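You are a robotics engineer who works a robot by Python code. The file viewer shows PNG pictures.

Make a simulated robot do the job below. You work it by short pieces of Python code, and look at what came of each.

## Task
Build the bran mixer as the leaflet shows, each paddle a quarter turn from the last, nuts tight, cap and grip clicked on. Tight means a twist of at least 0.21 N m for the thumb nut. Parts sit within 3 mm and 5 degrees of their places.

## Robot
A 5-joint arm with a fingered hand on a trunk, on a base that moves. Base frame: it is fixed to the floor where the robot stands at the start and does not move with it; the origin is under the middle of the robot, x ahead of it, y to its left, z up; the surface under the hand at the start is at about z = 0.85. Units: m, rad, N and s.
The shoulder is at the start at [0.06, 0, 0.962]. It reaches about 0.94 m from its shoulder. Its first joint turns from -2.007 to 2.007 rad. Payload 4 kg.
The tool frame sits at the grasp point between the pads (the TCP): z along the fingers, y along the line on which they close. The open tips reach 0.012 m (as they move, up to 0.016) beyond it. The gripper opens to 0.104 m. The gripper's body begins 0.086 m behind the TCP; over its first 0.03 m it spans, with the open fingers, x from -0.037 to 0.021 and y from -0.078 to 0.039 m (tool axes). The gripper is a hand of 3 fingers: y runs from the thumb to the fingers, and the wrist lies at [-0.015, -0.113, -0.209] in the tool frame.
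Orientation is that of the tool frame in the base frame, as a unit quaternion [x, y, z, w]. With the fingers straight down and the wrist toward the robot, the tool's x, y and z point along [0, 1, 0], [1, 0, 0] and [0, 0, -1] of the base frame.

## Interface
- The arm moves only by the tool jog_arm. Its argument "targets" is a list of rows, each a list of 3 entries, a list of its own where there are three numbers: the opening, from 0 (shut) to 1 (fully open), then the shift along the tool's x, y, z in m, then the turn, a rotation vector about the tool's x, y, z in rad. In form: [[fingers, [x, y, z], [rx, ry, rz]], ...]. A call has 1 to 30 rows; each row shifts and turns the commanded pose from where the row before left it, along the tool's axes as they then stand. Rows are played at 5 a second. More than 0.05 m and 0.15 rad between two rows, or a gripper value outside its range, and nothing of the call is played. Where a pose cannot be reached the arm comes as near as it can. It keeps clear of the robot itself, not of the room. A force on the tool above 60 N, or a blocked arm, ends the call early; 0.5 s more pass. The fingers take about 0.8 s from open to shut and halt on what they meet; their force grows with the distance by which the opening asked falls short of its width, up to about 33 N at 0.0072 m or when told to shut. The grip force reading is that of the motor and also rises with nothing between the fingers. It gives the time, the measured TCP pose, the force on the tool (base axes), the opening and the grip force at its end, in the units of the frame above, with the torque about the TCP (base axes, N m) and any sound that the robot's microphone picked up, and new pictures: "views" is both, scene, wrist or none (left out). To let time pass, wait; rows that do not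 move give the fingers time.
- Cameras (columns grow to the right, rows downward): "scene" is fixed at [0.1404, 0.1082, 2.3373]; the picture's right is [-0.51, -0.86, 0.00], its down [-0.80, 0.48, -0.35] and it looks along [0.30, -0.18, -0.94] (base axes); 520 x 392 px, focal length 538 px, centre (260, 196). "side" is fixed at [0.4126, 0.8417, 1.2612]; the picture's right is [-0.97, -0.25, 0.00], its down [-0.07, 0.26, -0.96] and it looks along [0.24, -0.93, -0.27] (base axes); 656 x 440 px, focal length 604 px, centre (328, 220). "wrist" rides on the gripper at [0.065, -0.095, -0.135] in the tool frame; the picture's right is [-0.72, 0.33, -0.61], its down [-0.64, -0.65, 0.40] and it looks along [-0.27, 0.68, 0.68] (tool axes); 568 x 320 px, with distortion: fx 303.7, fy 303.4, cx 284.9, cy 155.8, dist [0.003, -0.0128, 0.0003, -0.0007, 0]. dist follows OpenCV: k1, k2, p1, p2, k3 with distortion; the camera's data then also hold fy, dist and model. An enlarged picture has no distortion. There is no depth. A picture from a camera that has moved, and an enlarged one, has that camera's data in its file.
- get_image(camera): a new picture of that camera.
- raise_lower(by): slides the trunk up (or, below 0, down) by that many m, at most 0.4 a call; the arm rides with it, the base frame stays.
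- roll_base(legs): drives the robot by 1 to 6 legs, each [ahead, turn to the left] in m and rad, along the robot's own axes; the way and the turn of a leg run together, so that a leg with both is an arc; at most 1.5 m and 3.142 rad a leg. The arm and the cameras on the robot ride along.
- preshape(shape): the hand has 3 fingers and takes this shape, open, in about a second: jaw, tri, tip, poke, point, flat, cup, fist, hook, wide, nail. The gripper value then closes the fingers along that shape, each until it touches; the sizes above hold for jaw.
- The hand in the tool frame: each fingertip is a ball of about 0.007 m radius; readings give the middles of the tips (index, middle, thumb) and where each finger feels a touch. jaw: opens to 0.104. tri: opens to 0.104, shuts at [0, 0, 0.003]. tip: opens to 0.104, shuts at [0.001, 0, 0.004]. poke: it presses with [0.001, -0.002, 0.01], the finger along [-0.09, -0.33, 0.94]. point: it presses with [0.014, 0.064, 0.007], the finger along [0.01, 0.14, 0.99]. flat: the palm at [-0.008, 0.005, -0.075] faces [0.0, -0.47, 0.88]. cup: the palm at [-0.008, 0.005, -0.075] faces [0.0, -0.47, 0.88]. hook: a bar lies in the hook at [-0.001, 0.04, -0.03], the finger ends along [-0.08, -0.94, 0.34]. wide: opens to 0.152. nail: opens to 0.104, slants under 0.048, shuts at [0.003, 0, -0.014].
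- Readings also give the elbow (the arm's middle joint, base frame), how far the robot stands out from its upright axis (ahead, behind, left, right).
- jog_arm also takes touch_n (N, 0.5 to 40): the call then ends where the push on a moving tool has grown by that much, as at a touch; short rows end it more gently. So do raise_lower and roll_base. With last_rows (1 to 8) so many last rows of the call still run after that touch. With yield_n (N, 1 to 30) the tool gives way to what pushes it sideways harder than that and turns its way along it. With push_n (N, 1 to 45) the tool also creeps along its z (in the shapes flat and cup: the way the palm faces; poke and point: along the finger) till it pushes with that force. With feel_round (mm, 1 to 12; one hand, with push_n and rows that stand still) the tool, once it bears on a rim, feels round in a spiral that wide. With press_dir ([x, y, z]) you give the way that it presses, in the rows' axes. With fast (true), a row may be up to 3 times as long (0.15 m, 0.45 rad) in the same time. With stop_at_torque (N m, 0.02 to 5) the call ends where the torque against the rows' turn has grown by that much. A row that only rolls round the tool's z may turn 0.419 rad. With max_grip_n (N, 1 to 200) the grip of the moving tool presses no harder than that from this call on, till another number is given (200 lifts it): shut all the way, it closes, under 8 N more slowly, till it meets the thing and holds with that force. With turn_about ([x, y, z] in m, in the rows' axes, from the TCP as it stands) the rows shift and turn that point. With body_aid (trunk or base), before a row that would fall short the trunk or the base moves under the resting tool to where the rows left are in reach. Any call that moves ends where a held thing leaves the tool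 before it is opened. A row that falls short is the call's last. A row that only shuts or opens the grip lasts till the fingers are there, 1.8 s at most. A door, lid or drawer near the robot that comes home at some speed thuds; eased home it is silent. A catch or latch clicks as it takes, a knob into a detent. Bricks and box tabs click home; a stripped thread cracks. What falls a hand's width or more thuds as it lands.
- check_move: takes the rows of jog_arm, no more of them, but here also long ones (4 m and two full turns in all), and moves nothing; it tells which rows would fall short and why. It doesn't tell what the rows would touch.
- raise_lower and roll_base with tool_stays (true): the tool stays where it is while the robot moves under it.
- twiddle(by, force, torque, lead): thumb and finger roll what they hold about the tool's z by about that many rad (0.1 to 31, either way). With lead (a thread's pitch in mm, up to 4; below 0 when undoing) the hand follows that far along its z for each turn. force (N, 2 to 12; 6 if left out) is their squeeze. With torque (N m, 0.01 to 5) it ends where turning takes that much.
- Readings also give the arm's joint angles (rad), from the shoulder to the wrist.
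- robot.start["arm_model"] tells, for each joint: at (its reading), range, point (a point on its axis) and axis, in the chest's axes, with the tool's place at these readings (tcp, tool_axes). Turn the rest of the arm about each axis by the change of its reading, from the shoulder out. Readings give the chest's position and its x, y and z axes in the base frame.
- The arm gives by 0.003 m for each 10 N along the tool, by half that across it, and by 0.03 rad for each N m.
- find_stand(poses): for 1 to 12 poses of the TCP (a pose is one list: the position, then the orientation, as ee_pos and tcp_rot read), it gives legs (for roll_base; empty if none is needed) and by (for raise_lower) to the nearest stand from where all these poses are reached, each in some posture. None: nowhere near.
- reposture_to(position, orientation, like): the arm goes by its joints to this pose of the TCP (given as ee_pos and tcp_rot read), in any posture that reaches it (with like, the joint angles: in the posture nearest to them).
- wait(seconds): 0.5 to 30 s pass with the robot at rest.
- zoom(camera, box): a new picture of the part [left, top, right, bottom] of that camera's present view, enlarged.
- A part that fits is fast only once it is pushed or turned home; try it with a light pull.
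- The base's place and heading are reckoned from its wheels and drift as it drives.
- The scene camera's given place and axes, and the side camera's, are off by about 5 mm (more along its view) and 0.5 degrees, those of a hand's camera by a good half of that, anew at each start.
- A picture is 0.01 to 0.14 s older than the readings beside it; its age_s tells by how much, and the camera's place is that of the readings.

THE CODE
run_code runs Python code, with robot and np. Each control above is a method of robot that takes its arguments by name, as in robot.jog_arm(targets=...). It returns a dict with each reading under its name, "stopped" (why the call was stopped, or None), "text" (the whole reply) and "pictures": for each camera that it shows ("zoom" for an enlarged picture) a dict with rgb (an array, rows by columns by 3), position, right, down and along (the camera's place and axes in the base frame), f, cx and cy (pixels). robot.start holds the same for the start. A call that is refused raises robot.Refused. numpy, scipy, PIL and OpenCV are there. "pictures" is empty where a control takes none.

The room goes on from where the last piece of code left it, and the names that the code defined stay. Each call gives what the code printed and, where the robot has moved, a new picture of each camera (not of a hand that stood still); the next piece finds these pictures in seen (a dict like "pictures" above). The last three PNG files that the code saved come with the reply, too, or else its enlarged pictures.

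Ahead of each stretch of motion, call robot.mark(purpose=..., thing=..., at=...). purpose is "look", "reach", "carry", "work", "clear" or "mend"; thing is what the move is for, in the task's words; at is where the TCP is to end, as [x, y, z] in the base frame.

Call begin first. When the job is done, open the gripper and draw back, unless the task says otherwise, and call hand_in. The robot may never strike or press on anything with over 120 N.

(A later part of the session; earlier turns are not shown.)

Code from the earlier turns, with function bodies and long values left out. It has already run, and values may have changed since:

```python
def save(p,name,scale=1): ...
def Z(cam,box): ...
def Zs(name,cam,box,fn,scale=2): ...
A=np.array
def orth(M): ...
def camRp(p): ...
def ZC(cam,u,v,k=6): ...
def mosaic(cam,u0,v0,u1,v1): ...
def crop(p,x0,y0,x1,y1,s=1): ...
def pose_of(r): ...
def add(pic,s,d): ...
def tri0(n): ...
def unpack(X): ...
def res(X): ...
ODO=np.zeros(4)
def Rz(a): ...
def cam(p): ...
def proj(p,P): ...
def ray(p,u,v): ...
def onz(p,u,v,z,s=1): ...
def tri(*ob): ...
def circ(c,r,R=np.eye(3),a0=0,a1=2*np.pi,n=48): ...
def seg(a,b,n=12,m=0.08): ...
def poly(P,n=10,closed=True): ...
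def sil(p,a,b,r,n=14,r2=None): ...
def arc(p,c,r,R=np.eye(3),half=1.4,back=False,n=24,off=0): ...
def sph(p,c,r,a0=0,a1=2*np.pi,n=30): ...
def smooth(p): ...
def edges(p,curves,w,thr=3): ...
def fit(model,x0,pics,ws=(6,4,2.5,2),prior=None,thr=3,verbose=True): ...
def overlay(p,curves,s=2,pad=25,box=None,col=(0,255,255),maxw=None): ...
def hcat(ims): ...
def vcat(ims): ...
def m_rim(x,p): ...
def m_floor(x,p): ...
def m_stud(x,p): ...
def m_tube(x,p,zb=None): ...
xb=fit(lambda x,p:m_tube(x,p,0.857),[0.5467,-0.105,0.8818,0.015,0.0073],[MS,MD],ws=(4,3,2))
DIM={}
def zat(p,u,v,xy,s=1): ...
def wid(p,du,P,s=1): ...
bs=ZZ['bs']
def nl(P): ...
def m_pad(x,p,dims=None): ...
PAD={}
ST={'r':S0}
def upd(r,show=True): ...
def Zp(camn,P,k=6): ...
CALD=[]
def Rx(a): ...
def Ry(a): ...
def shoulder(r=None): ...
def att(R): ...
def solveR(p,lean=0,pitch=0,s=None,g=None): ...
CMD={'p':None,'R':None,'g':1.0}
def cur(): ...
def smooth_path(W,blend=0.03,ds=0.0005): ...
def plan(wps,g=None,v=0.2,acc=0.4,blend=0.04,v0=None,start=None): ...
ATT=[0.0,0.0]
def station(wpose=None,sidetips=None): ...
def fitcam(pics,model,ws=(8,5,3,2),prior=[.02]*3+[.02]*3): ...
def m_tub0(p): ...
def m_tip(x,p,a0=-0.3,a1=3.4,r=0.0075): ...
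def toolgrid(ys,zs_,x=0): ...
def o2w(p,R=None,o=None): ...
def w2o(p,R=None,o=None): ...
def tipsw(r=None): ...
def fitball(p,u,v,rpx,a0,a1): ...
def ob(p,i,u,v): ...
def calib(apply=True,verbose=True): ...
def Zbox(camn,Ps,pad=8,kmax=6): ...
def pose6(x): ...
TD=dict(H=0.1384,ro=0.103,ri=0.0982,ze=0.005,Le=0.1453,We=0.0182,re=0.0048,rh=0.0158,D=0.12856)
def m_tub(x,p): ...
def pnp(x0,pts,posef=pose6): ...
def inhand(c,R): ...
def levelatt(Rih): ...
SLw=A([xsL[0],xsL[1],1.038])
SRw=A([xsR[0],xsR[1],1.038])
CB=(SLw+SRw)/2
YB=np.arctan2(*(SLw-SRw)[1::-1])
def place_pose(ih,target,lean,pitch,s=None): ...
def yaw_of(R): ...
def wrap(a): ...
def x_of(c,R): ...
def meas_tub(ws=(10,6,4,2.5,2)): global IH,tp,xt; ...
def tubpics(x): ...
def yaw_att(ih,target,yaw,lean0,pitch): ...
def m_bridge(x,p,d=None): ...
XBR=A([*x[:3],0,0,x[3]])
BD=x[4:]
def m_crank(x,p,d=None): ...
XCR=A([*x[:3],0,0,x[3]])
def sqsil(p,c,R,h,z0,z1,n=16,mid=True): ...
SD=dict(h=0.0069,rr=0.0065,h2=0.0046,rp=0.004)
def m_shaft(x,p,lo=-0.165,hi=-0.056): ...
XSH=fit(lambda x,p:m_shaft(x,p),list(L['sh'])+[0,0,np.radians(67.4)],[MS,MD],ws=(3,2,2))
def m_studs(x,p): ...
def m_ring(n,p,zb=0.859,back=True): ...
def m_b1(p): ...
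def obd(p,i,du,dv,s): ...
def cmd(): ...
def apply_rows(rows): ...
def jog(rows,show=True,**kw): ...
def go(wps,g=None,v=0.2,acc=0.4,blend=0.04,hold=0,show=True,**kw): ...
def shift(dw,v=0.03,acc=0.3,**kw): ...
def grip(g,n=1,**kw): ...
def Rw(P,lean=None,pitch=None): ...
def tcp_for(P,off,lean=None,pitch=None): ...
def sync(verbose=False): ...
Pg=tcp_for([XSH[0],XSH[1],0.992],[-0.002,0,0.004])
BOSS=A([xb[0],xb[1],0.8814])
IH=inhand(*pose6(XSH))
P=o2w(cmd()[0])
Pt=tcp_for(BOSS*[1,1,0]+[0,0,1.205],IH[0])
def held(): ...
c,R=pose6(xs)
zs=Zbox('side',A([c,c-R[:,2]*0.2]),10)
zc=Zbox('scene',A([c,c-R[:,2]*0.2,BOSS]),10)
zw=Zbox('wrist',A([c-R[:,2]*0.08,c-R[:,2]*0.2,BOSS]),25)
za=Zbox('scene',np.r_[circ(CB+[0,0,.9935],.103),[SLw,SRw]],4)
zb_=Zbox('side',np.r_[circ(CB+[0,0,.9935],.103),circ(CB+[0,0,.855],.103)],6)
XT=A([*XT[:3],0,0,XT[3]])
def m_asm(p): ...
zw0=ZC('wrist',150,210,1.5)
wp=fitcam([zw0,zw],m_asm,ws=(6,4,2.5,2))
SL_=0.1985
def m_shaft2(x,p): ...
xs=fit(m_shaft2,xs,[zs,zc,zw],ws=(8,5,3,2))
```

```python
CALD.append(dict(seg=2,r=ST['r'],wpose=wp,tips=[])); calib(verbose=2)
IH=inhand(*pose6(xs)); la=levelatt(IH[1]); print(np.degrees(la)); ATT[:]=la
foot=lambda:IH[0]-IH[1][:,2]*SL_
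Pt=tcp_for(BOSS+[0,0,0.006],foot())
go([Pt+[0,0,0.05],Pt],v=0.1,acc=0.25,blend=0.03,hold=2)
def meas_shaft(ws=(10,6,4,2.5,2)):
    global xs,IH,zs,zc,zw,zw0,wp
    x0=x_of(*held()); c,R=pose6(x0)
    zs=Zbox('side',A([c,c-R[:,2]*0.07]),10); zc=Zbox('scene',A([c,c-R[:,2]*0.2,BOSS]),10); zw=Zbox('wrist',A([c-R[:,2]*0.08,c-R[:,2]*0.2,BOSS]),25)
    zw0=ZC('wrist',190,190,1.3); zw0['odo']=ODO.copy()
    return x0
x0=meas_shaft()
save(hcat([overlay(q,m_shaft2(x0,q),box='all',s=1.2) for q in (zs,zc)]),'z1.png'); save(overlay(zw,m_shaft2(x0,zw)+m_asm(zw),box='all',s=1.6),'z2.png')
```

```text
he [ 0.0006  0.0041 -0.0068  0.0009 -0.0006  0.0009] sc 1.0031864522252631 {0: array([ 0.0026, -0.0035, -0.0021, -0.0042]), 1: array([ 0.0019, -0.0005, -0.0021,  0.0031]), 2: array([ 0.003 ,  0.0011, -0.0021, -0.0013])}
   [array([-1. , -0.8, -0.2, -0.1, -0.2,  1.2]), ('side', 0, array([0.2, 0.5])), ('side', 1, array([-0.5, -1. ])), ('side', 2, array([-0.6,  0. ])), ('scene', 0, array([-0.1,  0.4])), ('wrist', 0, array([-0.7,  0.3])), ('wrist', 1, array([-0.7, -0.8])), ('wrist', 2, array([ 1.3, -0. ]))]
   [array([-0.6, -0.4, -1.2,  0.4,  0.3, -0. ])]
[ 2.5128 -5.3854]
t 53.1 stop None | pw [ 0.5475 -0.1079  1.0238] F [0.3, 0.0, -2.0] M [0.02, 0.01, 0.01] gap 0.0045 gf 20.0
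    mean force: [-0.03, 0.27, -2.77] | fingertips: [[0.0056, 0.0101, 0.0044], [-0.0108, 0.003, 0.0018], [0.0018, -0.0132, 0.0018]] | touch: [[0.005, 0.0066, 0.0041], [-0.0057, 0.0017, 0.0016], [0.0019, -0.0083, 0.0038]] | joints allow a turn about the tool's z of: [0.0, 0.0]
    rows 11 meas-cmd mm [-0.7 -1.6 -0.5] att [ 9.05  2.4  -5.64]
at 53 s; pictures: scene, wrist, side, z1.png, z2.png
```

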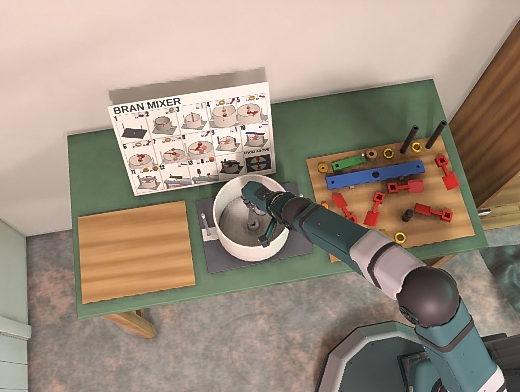

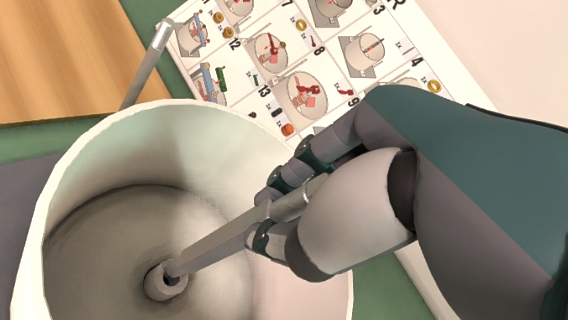

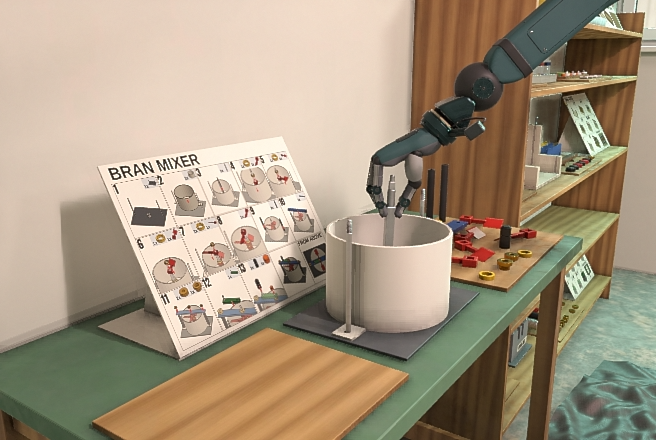

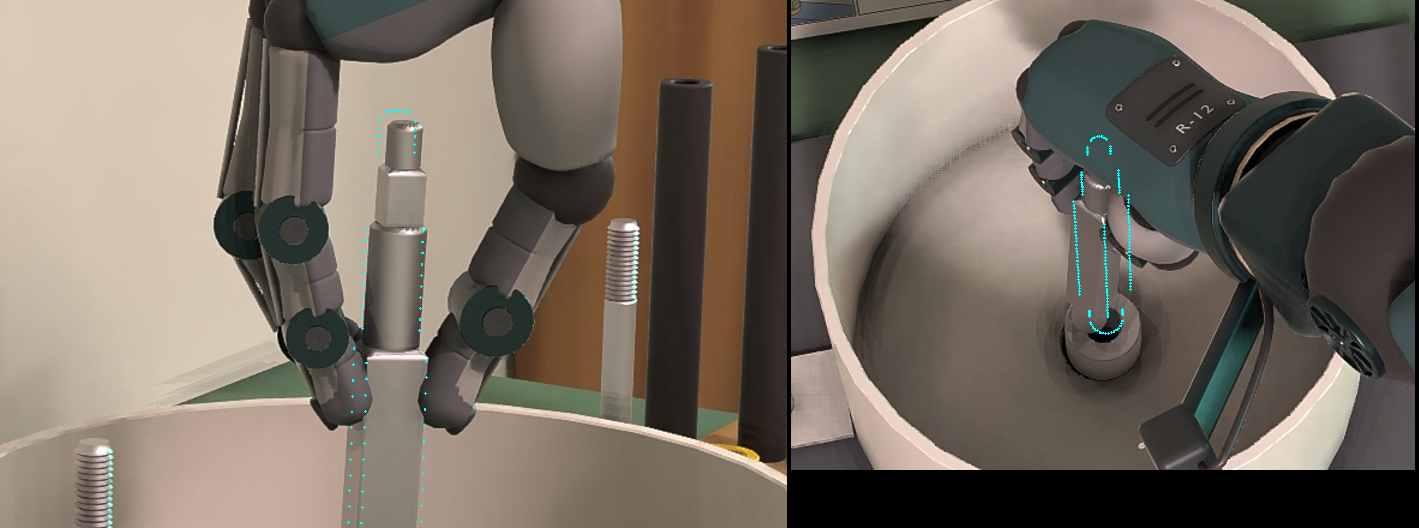

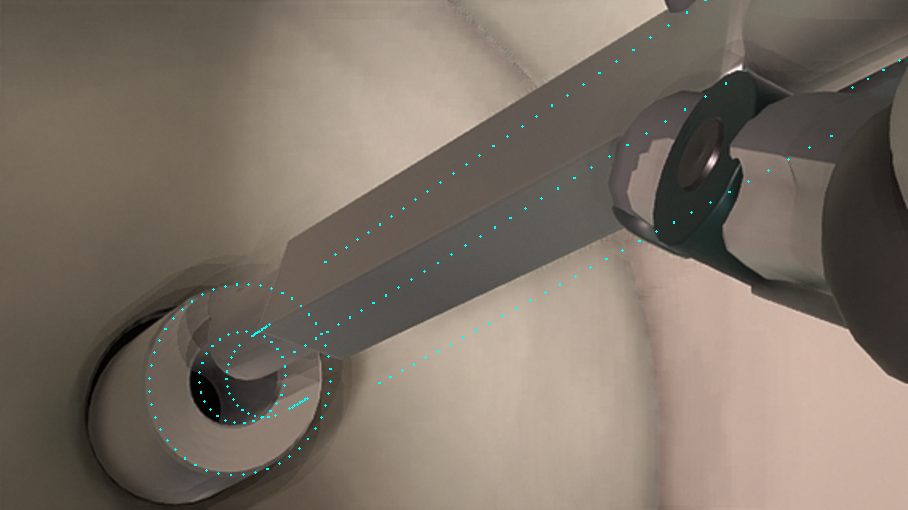

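```python
def m_asm(p):
    c=XT[:3]; out=[circ(c+[0,0,TD['H']],TD['ro'],n=120),circ(c+[0,0,TD['H']],TD['ri'],n=120)]
    out+=sil(p,SLw*[1,1,0]+[0,0,.97],SLw*[1,1,0]+[0,0,1.015],0.004,n=25)
    if p.get('boss',True): out+=[arc(p,BOSS,0.015,half=2.0,n=30),arc(p,BOSS,0.0072,half=1.6,n=20)]
    return out
def fit_shaft(x0,ws=(8,5,3,2)):
    global xs,IH,wp
    wp=fitcam([zw0,zw],m_asm,ws=(6,4,2.5,2))
    zs.update(parts=['sq','rnd','pin'],hi=-0.07,lo=-0.09); zc.update(parts=['sq'],hi=-0.11); zw.update(parts=['sq'],hi=-0.09)
    m=lambda x,p:m_shaft(x,p) if p['cam']=='side' else m_shaft2(x,p)
    xs=fit(m,x0,[zs,zc,zw],ws=ws); c,R=pose6(xs); print(xs,np.degrees(xs[3:]),'foot-boss',((c-R[:,2]*SL_-BOSS)*1000).round(1))
    IH=inhand(c,R); print('level',np.degrees(levelatt(IH[1])))
    save(hcat([overlay(q,m(xs,q)+(m_asm(q)[-2:] if q is not zs else []),s=1.6) for q in (zs,zc,zw)]),'z1.png')
wp=fitcam([zw0,zw],m_asm,ws=(6,4,2.5,2))
x1=pnp(x0,[(zs,[0,0,0],A([405,123])/1.2),(zs,[0,0,-0.05],A([392,345])/1.2),(zc,[0,0,-SL_],A([1090-791,315])/1.2),(zw,[0,0,-SL_],A([247,338])/1.6)]); x1[5]=x0[5]-0.1
fit_shaft(x1)
```

```text
cam fit [ 0.0003 -0.0051  0.0019  0.0007 -0.002   0.0015] med 0.3 inl 0.83 238 sd [0.0027 0.0015 0.0018 0.0006 0.0007 0.0003]
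pnp res [ 0.6  1.9 -0.9 -1.9  0.   2.1  0.9 -0.2]
cam fit [ 0.0003 -0.0051  0.0019  0.0007 -0.002   0.0015] med 0.3 inl 0.83 238 sd [0.0027 0.0015 0.0018 0.0006 0.0007 0.0003]
fit n ['124/128', '108/122', '96/122'] med 0.25 inl 0.74
[ 0.5441 -0.1085  1.0817 -0.046  -0.02    1.9878] [ -2.6371  -1.1482 113.894 ] foot-boss [4.4 3.7 2.1]
level [ 0.6118 -3.3866]
at 53 s; pictures: z1.png
```

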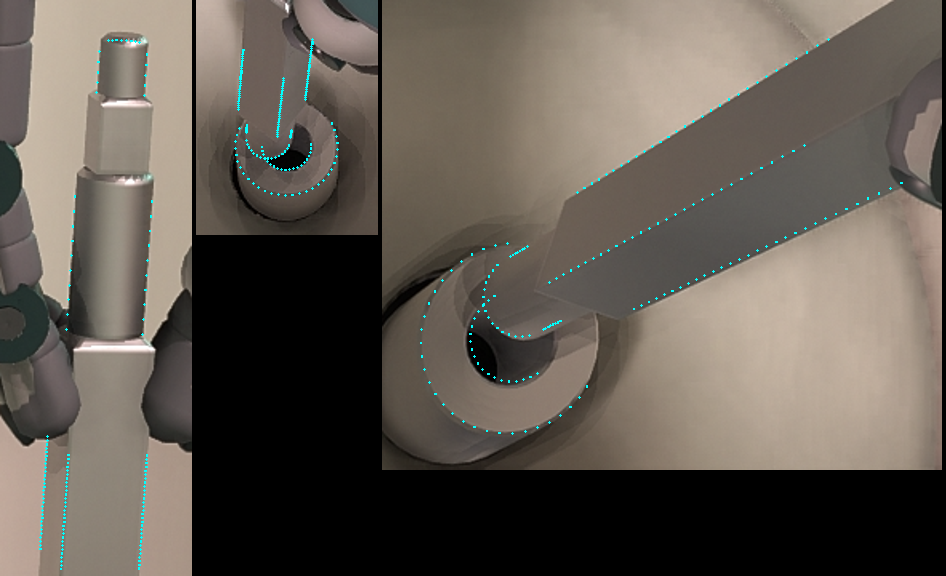

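```python
def go_corr(Pw_target,off,lean,pitch,**kw):
    "differential: bring tool point off to Pw_target, allowing for the present servo error"
    pm,Rm=o2w(*cur()); pc,Rc=o2w(*cmd())
    return go([dict(p=tcp_for(Pw_target,off,lean,pitch),lean=lean,pitch=pitch)],**kw)
la=levelatt(IH[1]); ATT[:]=la
go([tcp_for(BOSS+[0,0,0.002],foot())],v=0.02,acc=0.05,hold=3)
x0=meas_shaft(); fit_shaft(x0,ws=(12,8,5,3,2))
```

```text
t 55.0 stop None | pw [ 0.5471 -0.1072  1.0227] F [-0.3, 0.0, -2.4] M [0.02, -0.03, 0.0] gap 0.0045 gf 20.3
    mean force: [-0.26, 0.21, -2.52] | fingertips: [[0.0056, 0.0101, 0.0044], [-0.0108, 0.003, 0.0018], [0.0018, -0.0132, 0.0018]] | touch: [[0.0055, 0.0059, 0.0029], [-0.0064, 0.0019, 0.002], [0.0016, -0.008, 0.0031]] | joints allow a turn about the tool's z of: [0.0, 0.0]
    rows 9 meas-cmd mm [-0.9 -0.9 -1.2] att [11.14  0.56 -3.39]
cam fit [ 0.0018 -0.0056  0.0056  0.0009 -0.002   0.0018] med 0.33 inl 0.84 230 sd [0.0026 0.0015 0.0017 0.0005 0.0007 0.0003]
fit n ['126/128', '83/122', '84/122'] med 0.17 inl 0.77
[ 0.5459 -0.107   1.081  -0.0109 -0.0016  2.0136] [ -0.6252  -0.09   115.3701] foot-boss [ 1.2 -1.   1.1]
level [ 0.3231 -2.8098]
at 55 s; pictures: scene, wrist, side, z1.png
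```

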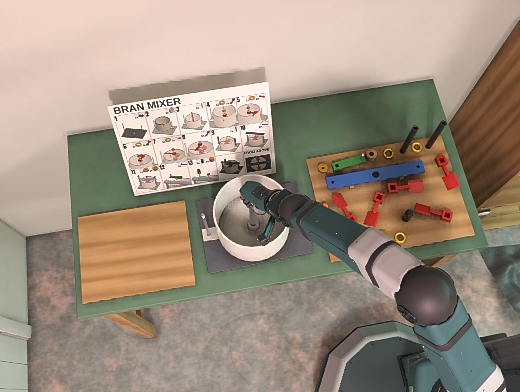

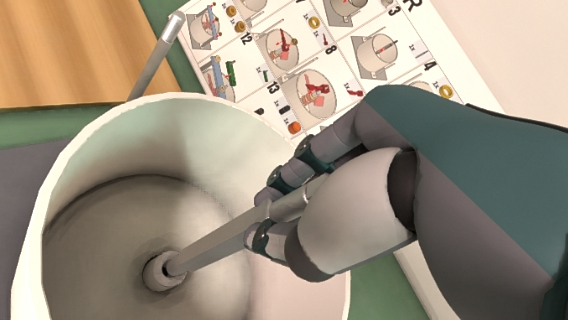

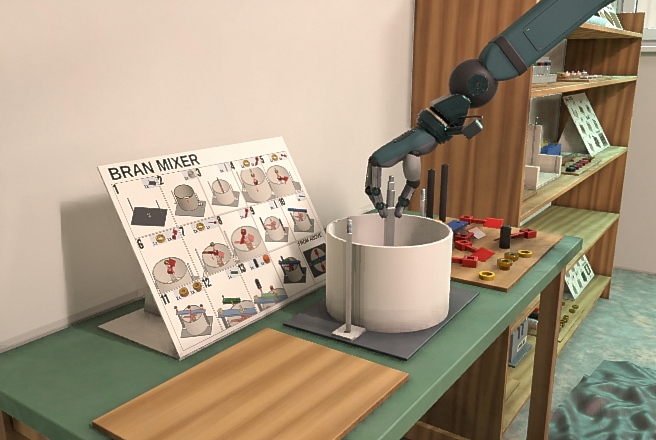

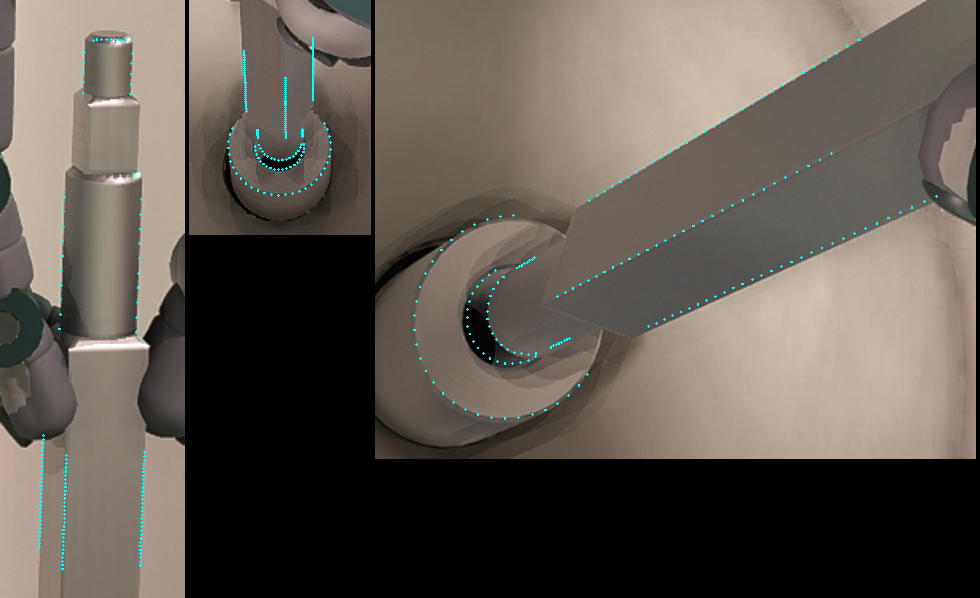

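```python
P=o2w(cmd()[0]); d=A([-0.0007,0.001,0])
go([P+d+[0,0,-0.0005],P+d+[0,0,-0.030]],v=0.015,blend=0.001,touch_n=3)
zs=Zp('side',BOSS+[0,0,0.16]); zs.update(parts=['rnd','pin'])
xq=A([BOSS[0],BOSS[1],1.0545,0,0,xs[5]]); save(overlay(zs,m_shaft(xq,zs),s=2,pad=70),'z1.png')
```

```text
t 57.6 stop None | pw [ 0.5469 -0.1054  0.9927] F [-0.2, 0.7, -2.0] M [-0.01, -0.03, 0.0] gap 0.0048 gf 20.3
    fingertips: [[0.0056, 0.0101, 0.0044], [-0.0108, 0.003, 0.0018], [0.0018, -0.0132, 0.0018]] | touch: [[0.0051, 0.0063, 0.0038], [-0.0051, 0.002, 0.0021], [0.0024, -0.0085, 0.0029]] | joints allow a turn about the tool's z of: [0.0, 0.0]
    rows 11 meas-cmd mm [-0.4 -0.1 -1.2] att [11.14  0.65 -3.32]
at 58 s; pictures: scene, wrist, side, z1.png
```

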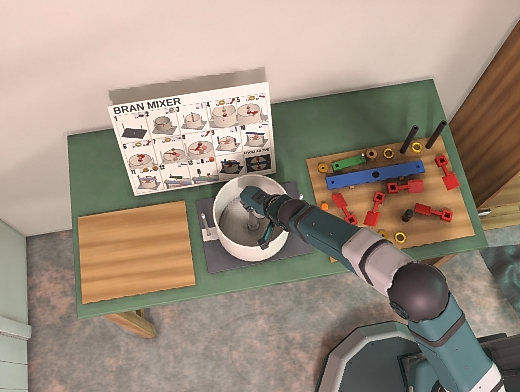

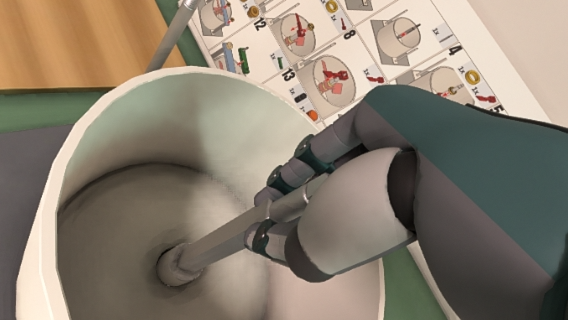

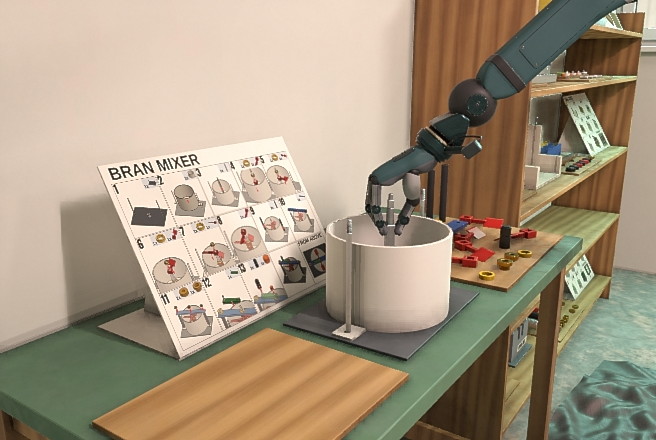

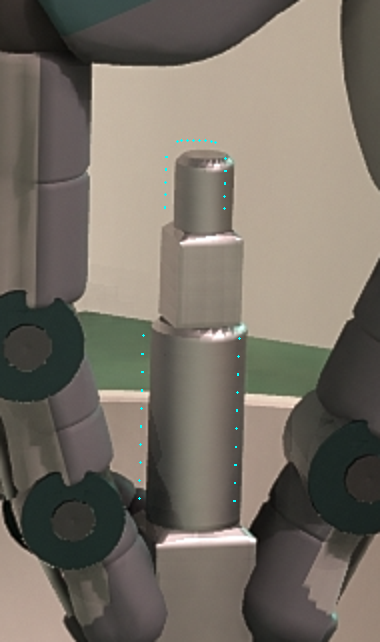

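```python
shift([0,0,-0.006],v=0.008,touch_n=3)
zs=Zp('side',BOSS+[0,0,0.16]); zs.update(parts=['rnd','pin']); save(overlay(zs,m_shaft(xq,zs),s=2,pad=70),'z1.png')
```

```text
t 58.8 stop stopped in row 3: the force on the tool changed by as much as was asked; the commanded pose now lies on the row's line, as far along as the tool got | pw [ 0.547  -0.1052  0.9926] F [-0.3, 0.4, -0.9] M [-0.01, 0.0, -0.02] gap 0.0048 gf 19.8
    fingertips: [[0.0056, 0.0101, 0.0044], [-0.0108, 0.003, 0.0018], [0.0001, -0.0122, 0.0028]] | touch: [[0.0058, 0.006, 0.0042], [-0.0058, 0.0019, 0.0021], [0.0003, -0.0076, 0.0023]] | joints allow a turn about the tool's z of: [0.0, 0.0] | stopped in row 3: the force on the tool changed by as much as was asked; the commanded pose now lies on the row's line, as far along as the tool got
    rows 4 meas-cmd mm [ 0.7  0.3 -0.8] att [11.14  0.65 -3.32]
at 59 s; pictures: scene, wrist, side, z1.png
```

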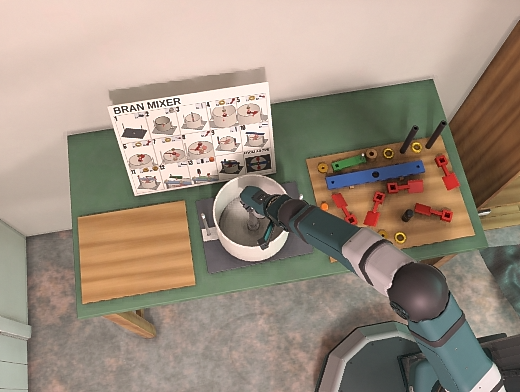

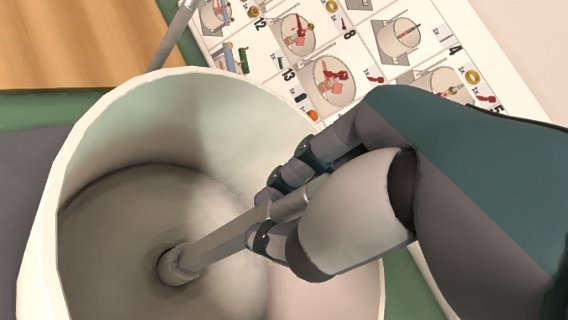

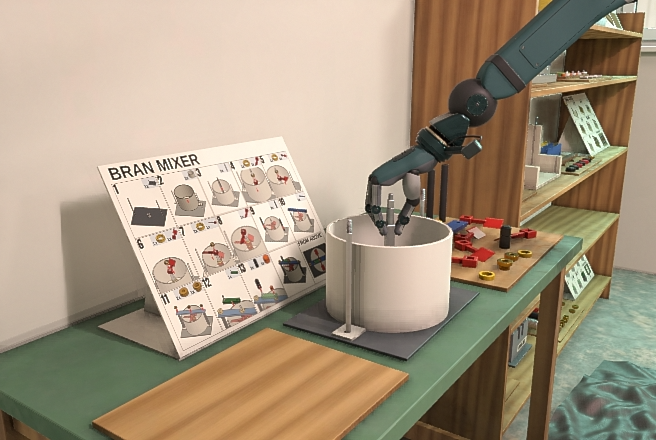

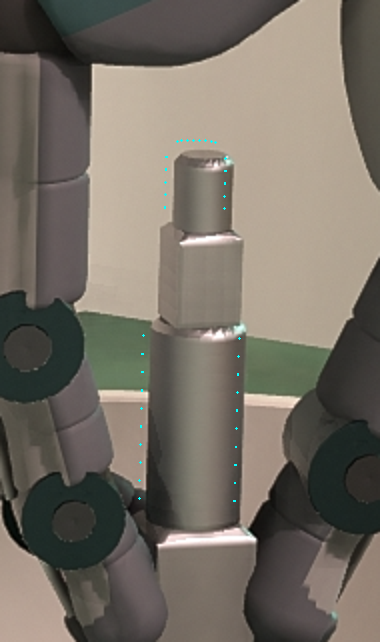

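```python
robot.mark(purpose='clear',thing='shaft',at=[float(BOSS[0]),float(BOSS[1]),1.075])
grip(0.4,1)
ATT[:]=[0,0]
go([BOSS*[1,1,0]+[0,0,1.072]],v=0.12)
robot.mark(purpose='reach',thing='shaft',at=[float(BOSS[0]),float(BOSS[1]),1.025])
r=upd(robot.preshape(shape='tip')); CMD['g']=1.0; sync(True)
zs=Zp('side',BOSS+[0,0,0.21],3.6); zc=Zp('scene',BOSS+[0,0,0.1],5); zw=Zbox('wrist',A([BOSS+[0,0,.17],BOSS]),25); zw0=ZC('wrist',190,190,1.3); zw0['odo']=ODO.copy()
save(overlay(zs,toolgrid(np.arange(-.04,.041,.01),np.arange(-.1,.011,.01))+[sph(zs,t,.007) for t in tipsw()],box='all',s=1.7),'z1.png')
```

```text
t 60.1 stop None | pw [ 0.5456 -0.1052  0.993 ] F [0.0, 0.4, 0.9] M [0.0, 0.01, 0.01] gap 0.0425 gf 0.0
    mean force: [-0.1, 0.0, -0.19] | fingertips: [[0.0065, 0.0279, 0.0044], [-0.0114, 0.0288, 0.0036], [0.0005, -0.0291, 0.0026]] | joints allow a turn about the tool's z of: [0.0, 0.0]
    rows 1 meas-cmd mm [-0.7  0.3 -0.4] att [11.14  0.65 -3.32]
t 61.6 stop None | pw [ 0.5463 -0.1042  1.0715] F [0.5, 0.1, 0.5] M [-0.01, 0.02, -0.03] gap 0.0426 gf 0.2
    fingertips: [[0.0065, 0.0279, 0.0044], [-0.0114, 0.0288, 0.0036], [0.0005, -0.0291, 0.0026]] | joints allow a turn about the tool's z of: [0.0, 0.0]
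    rows 5 meas-cmd mm [-0.2  0.6 -0.5] att [11.93  0.16 -0.02]
t 62.5 stop None | pw [ 0.5462 -0.1042  1.0714] F [0.5, 0.2, -0.3] M [0.02, 0.0, 0.0] gap 0.1001 gf 0.0
    fingertips: [[0.0, 0.0537, 0.004], [-0.0087, -0.0035, -0.0435], [-0.0006, -0.0585, 0.0019]]
cmd-meas mm [ 0.7 -0.5  0. ] att [12.08 -0.01  0.01] res 0.001
at 63 s; pictures: scene, wrist, side, z1.png
```

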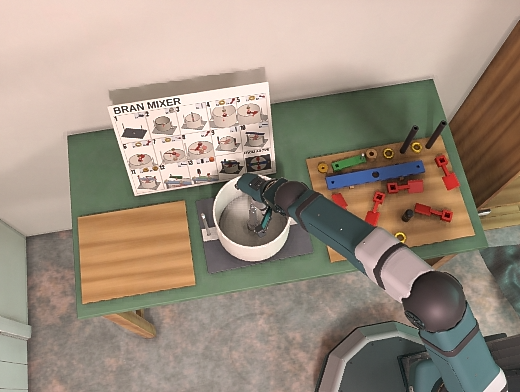

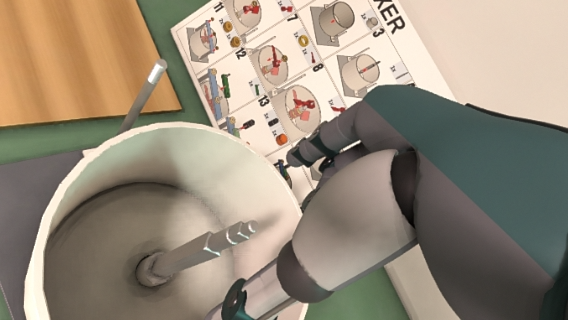

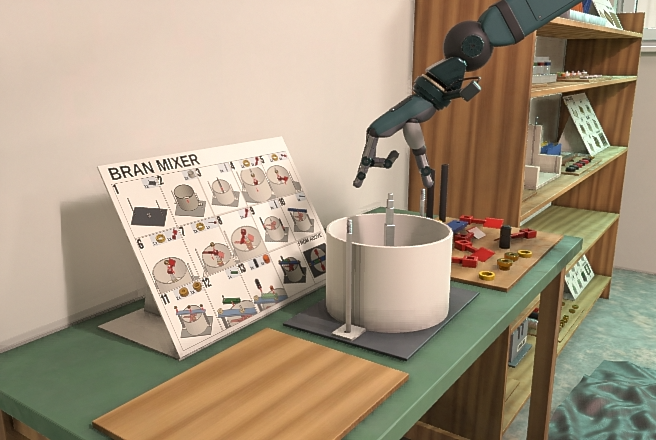

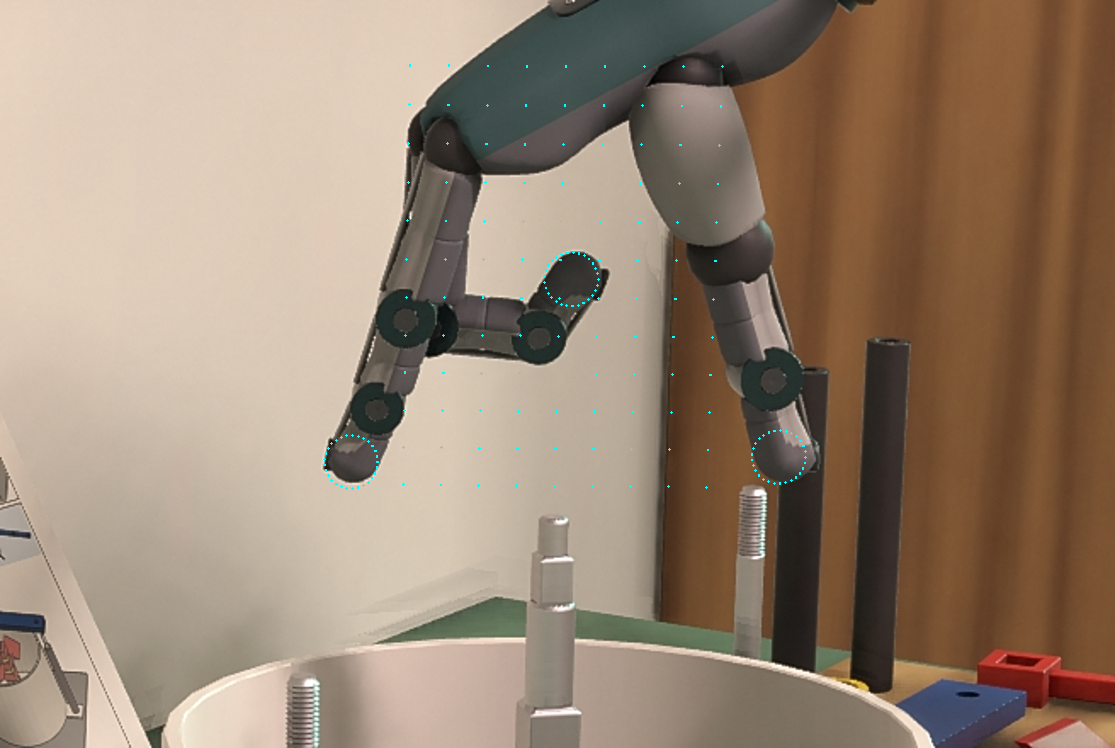

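```python
def m_top(x,p):
    c,R=pose6(x); e=lambda w:c+R[:,2]*w; pa=p['parts']; out=[]
    if 'sq' in pa: out+=sqsil(p,c,R,SD['h'],p['lo'],p['hi'],n=30)
    if 'rnd' in pa: out+=sil(p,e(-0.049),e(-0.027),SD['rr'],n=14)
    if 'sq2' in pa: out+=sqsil(p,c,R,SD['h2'],-0.022,-0.0135,n=10)
    if 'pin' in pa: out+=sil(p,e(-0.009),e(-0.002),SD['rp'],n=6)+[arc(p,e(-0.0005 if p['cam']=='side' else -0.001),SD['rp']-(.0007 if p['cam']=='side' else 0),R,back=True,half=0.9,n=10)]
    return out
zs=Zp('side',BOSS+[0,0,0.13],6)
zs.update(parts=['sq','rnd','sq2','pin'],lo=-0.085,hi=-0.056); zc.update(parts=['sq'],lo=-0.165,hi=-0.056); zw.update(parts=['sq','rnd','sq2','pin'],lo=-0.165,hi=-0.056)
wp=fitcam([zw0,zw],m_asm,ws=(6,4,2.5,2))
xs=fit(m_top,[BOSS[0],BOSS[1],1.053,0,0,xs[5]],[zs,zc,zw],ws=(8,5,3,2)); print(xs,np.degrees(xs[3:]))
save(hcat([overlay(q,m_top(xs,q),s=1.6) for q in (zs,zc,zw)]),'z1.png')
print(np.degrees(att(Rw(BOSS))))
```

```text
cam fit [ 0.0022 -0.0079  0.0034  0.0019 -0.0017  0.0032] med 0.3 inl 0.88 280 sd [0.003  0.002  0.0017 0.0007 0.001  0.0005]
fit n ['170/170', '74/90', '152/170'] med 0.4 inl 0.87
[ 0.5467 -0.1059  1.0533 -0.0025 -0.0042  2.009 ] [ -0.1421  -0.2384 115.1094]
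[12.0101  0.      0.    ]
at 63 s; pictures: z1.png
```

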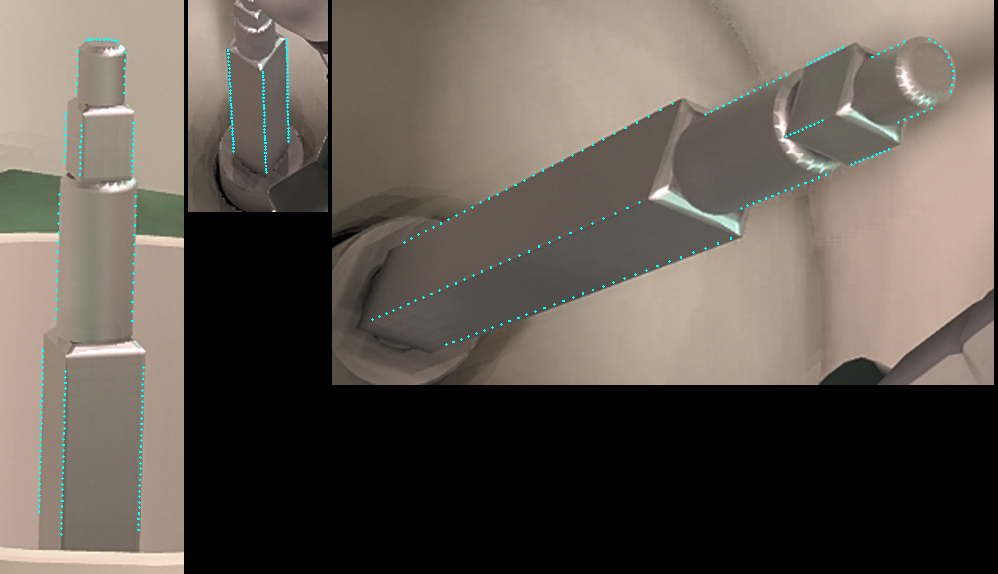

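```python
robot.mark(purpose='work',thing='shaft',at=[float(xs[0]),float(xs[1]),1.051])
Pg=tcp_for([xs[0],xs[1],1.048],[0.0,0,0.003])
go([Pg+[0,0,0.008],Pg],g=0.2,v=0.03,blend=0.005,hold=1)
r=upd(robot.twiddle(by=0.21,force=4)); print(r['text']); CMD['g']=r['finger_gap']/0.104; sync(True)
def meas_top(lo=-0.165,x0=None,ws=(8,5,3,2),wrist=True):
    global xs,zs,zc,zw,wp
    x0=xs if x0 is None else x0
    zs=Zp('side',BOSS+[0,0,0.13],6); zc=Zp('scene',BOSS+[0,0,0.1],6)
    zs.update(parts=['sq','rnd'],lo=-0.085,hi=-0.056); zc.update(parts=['sq'],lo=lo,hi=-0.056)
    xs=fit(m_top,x0,[zs,zc],ws=ws,prior=[.01,.01,.0001,.02,.02,1]); print(xs,np.degrees(xs[3:]))
    return [overlay(q,m_top(xs,q),s=1.6,pad=60) for q in (zs,zc)]
x0=xs.copy(); x0[5]-=0.21
save(hcat(meas_top(x0=x0)),'z1.png')
```

```text
t 64.0 stop None | pw [ 0.5458 -0.1055  1.0514] F [1.3, -0.3, 0.4] M [-0.04, 0.01, 0.0] gap 0.0265 gf 9.3
    fingertips: [[0.0011, 0.015, 0.0026], [-0.0094, -0.0037, -0.0477], [-0.0008, -0.0205, 0.002]] | joints allow a turn about the tool's z of: [0.0, 0.0]
    rows 5 meas-cmd mm [-0.8  0.4  0.4] att [11.86  0.07 -0.09]
t 71.3 stop it turns too hard, or the strokes slip, at about 0.01 N m | pw [ 0.5458 -0.1055  1.0516] F [-0.2, 0.4, 1.2] M [0.01, 0.0, -0.01] gap 0.0095 gf 0.1
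    mean force: [0.23, -0.15, 0.08] | fingertips: [[0.0063, 0.0128, 0.0045], [-0.0091, -0.0033, -0.0469], [-0.0039, -0.0152, 0.0033]] | fingers rolled: 0.0 | strokes: 2 | stopped: it turns too hard, or the strokes slip, at about 0.01 N m
t: 71.3
ee_pos: [0.5426, -0.1068, 1.0534]
tcp_rot: [0.63, 0.776, 0.001, 0.0]
ft_force: [-0.2, 0.4, 1.2]
mean force: [0.23, -0.15, 0.08]
moment: [0.01, 0.0, -0.01]
finger_gap: 0.0095
finger_force: 0.1
shape: tip
fingertips: [[0.0063, 0.0128, 0.0045], [-0.0091, -0.0033, -0.0469], [-0.0039, -0.0152, 0.0033]]
joint angles: [1.007, 0.63, 0.0, 1.546, 0.0, 0.321, 0.002]
elbow: [0.1272, -0.21, 1.4356]
trunk travel left (down, up): [-0.694, 0.296]
robot x, y, heading: [-0.1153, -0.3145, 1.22]
stands out: [0.463, 0.286, 0.326, 0.594]
chest position: [-0.1167, -0.3147, 1.1806]
chest axes: [[0.3473, 0.9377, 0.0], [-0.9377, 0.3473, 0.0001], [0.0001, 0.0, 1.0]]
fingers rolled: 0.0
strokes: 2
stopped: it turns too hard, or the strokes slip, at about 0.01 N m
cmd-meas mm [ 1.5 -0.6  0.2] att [12.   -0.01 -0.02] res 0.0014
fit n ['118/118', '72/90'] med 0.24 inl 0.95
[ 0.5463 -0.1045  1.0533 -0.0006  0.0037  1.9765] [ -0.0347   0.2131 113.2468]
at 71 s; pictures: scene, wrist, side, z1.png
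```

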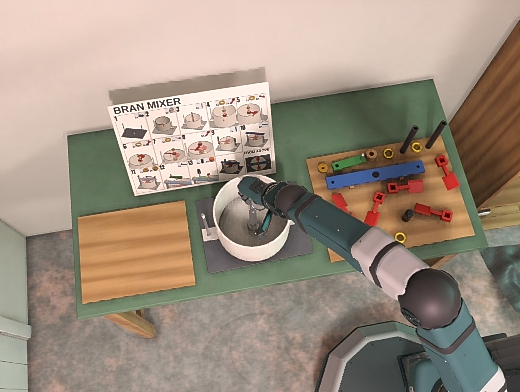

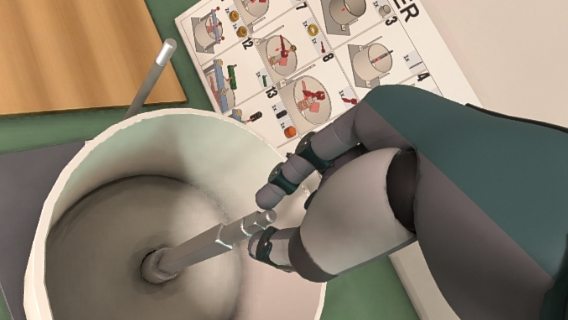

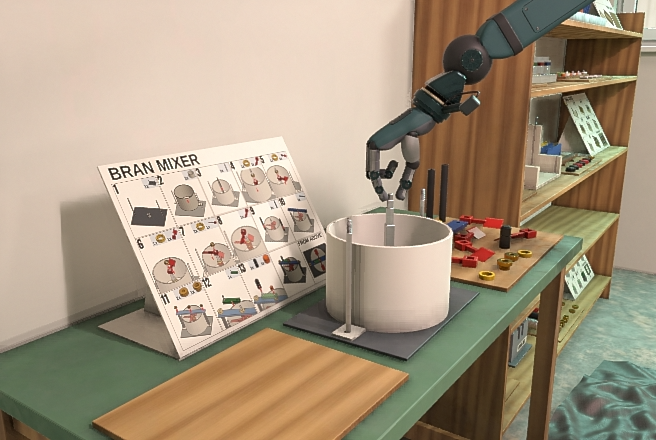

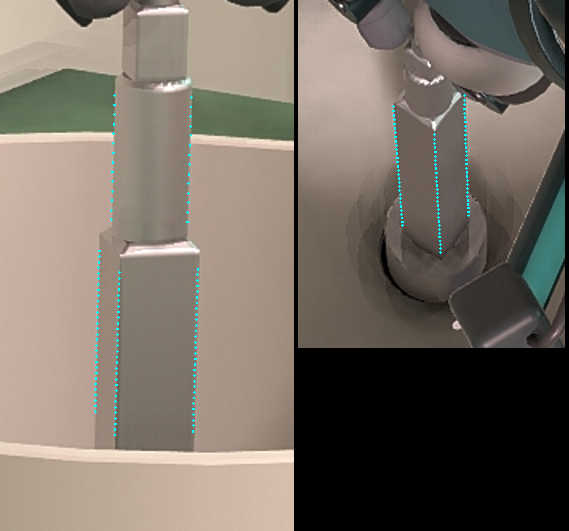

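```python
for nm,(u,v,z) in dict(blk1=(749,490,0.867),blk2=(753,507,0.867),blk3=(789,500,0.867),blk4=(785,483,0.867),blL1=(366,574,0.867),blL2=(400,567,0.867),bladeN=(822,517,0.8736),bladeE=(936,509,0.8736),bladeL=(825,616,0.8571),bladeLE=(941,607,0.8571),neckend=(834,565,0.8706)).items():
    P=onz(bs,u,v,z); q=Rz(-PAD['P3'][2])@(P-[*PAD['P3'][:2],0]); print(nm,nl(P),'paddle frame',q[:2])
print('bridge near',nl(XBR[:3])[0]-BD[1])
zc=Zp('scene',A([0.43,-0.53,0.87]),6); save(zc,'z1.png',2)
zc2=Zp('scene',BOSS+[0,0,0.27],5); save(overlay(zc2,toolgrid(np.arange(-.08,.041,.02),[-.1],x=0)+toolgrid(np.arange(-.08,.041,.02),[-.1],x=-.028)+toolgrid(np.arange(-.08,.041,.02),[-.1],x=.021),box='all',s=2),'z2.png')
```

```text
blk1 [ 0.6124 -0.3593] paddle frame [0.0242 0.033 ]
blk2 [ 0.6054 -0.3589] paddle frame [0.0245 0.0261]
blk3 [ 0.6056 -0.3729] paddle frame [0.0384 0.0278]
blk4 [ 0.6125 -0.3734] paddle frame [0.0381 0.0347]
blL1 [ 0.6069 -0.2096] paddle frame [-0.1241  0.0117]
blL2 [ 0.6072 -0.2227] paddle frame [-0.1111  0.0134]
bladeN [ 0.5943 -0.3807] paddle frame [0.0474 0.0174]
bladeE [ 0.5893 -0.4234] paddle frame [0.0904 0.017 ]
bladeL [ 0.5612 -0.3765] paddle frame [ 0.0467 -0.016 ]
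bladeLE [ 0.5564 -0.4202] paddle frame [ 0.0906 -0.0161]
neckend [ 0.5759 -0.3807] paddle frame [ 0.0494 -0.0009]
bridge near 0.6115595860133668
at 71 s; pictures: z1.png, z2.png
```

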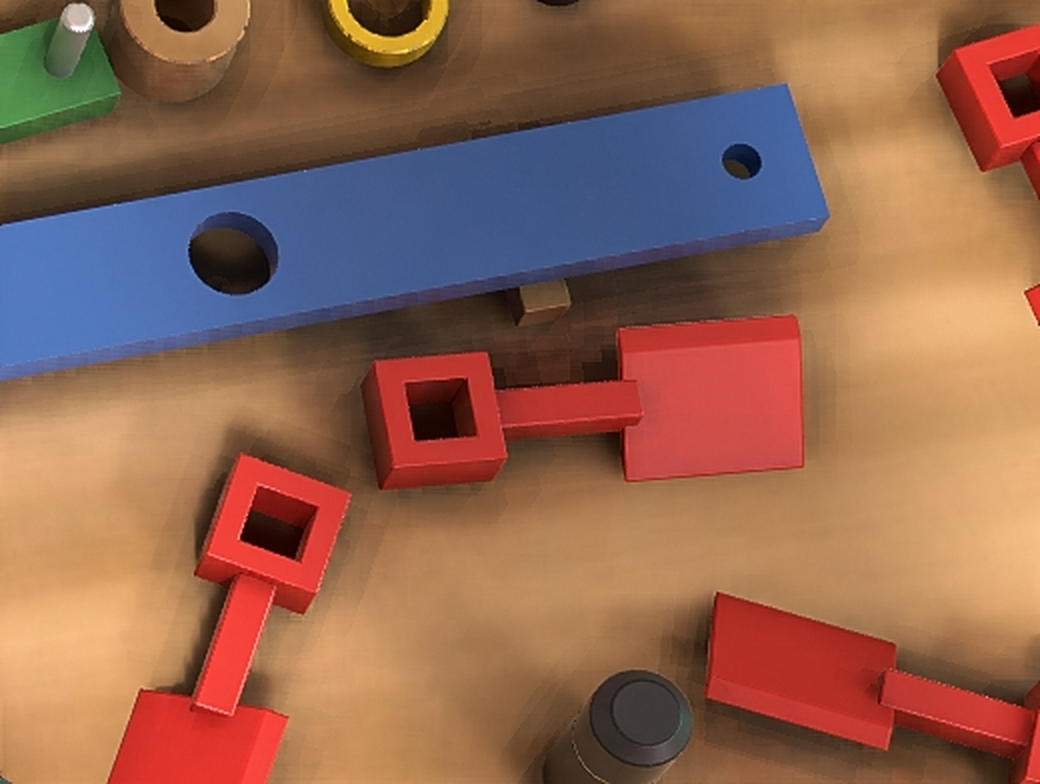

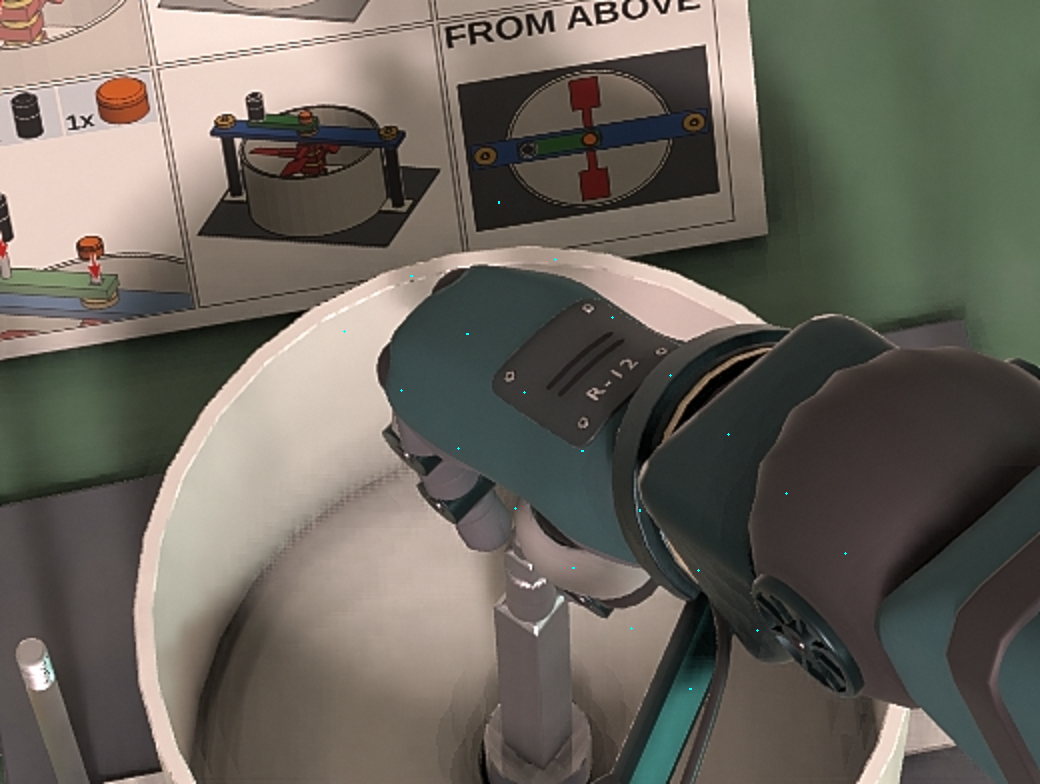

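```python
def padpt(n,u,v=0,z=0.8655):
    x=PAD[n]; return A([x[0],x[1],z])+Rz(x[2])@A([u,v,0])
Pn=padpt('P3',0.029)
robot.mark(purpose='reach',thing='paddle 1',at=[float(a) for a in Pn])
ATT[:]=[0,np.radians(-3)]
Pg=tcp_for(Pn,[0,-0.001,0.0025]); P=o2w(cmd()[0])
go([dict(p=P+[0,0,0.04],pitch=0),dict(p=[0.50,-0.30,1.09],g=0.15),dict(p=Pg+[0,0,0.11]),dict(p=Pg+[0,0,0.025])],v=0.22,blend=0.06,hold=1)
def m_board(p,items):
    out=[]
    for n in items:
        if n[0]=='P': out+=m_pad(PADX(n),p)
        elif n=='bridge': out+=m_bridge(XBR,p)
        elif n=='crank': out+=m_crank(XCR,p)
        elif n[0]=='R': out+=m_tube(DIM[n],p,0.859)
        elif n[0]=='s': out+=sil(p,[*DIM[n][:2],0.862],[*DIM[n][:2],1.0],0.0087,n=40)
        elif n[0]=='n': out+=m_tube(DIM[n],p,0.863)
        elif n=='bush': out+=m_tube(DIM[n],p,0.868)
    return out
def PADX(n): return A([*PAD[n][:3],0.8736,0.014,0.0075,0.00475,0.003])
def wz(u,v,k):
    q=ZC('wrist',u,v,k); q['odo']=ODO.copy(); return q
zw=wz(240,200,2.0); zw0=wz(170,130,1.4)
it=['P3','P2','bridge','crank','R3','sl1']
wp=fitcam([zw,zw0],lambda p:m_board(p,it),ws=(7,4,2.5,2))
save(overlay(zw,m_board(zw,it),box='all'),'z1.png')
```

```text
t 75.0 stop None | pw [ 0.4223 -0.5372  0.8917] F [-0.4, 0.2, 0.4] M [0.02, 0.0, -0.02] gap 0.0136 gf 0.0
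    fingertips: [[0.0017, 0.0148, 0.004], [-0.0085, -0.0046, -0.0463], [-0.0001, -0.0157, 0.0038]] | joints allow a turn about the tool's z of: [0.0, 0.0]
    rows 17 meas-cmd mm [-1.1 -1.3 -1.3] att [-29.84  -0.02  -2.77]
cam fit [ 0.0015 -0.0016  0.0017  0.0001 -0.0016  0.0005] med 0.19 inl 0.96 584 sd [0.0013 0.0014 0.0009 0.0002 0.0002 0.0004]
at 75 s; pictures: scene, wrist, side, z1.png
```

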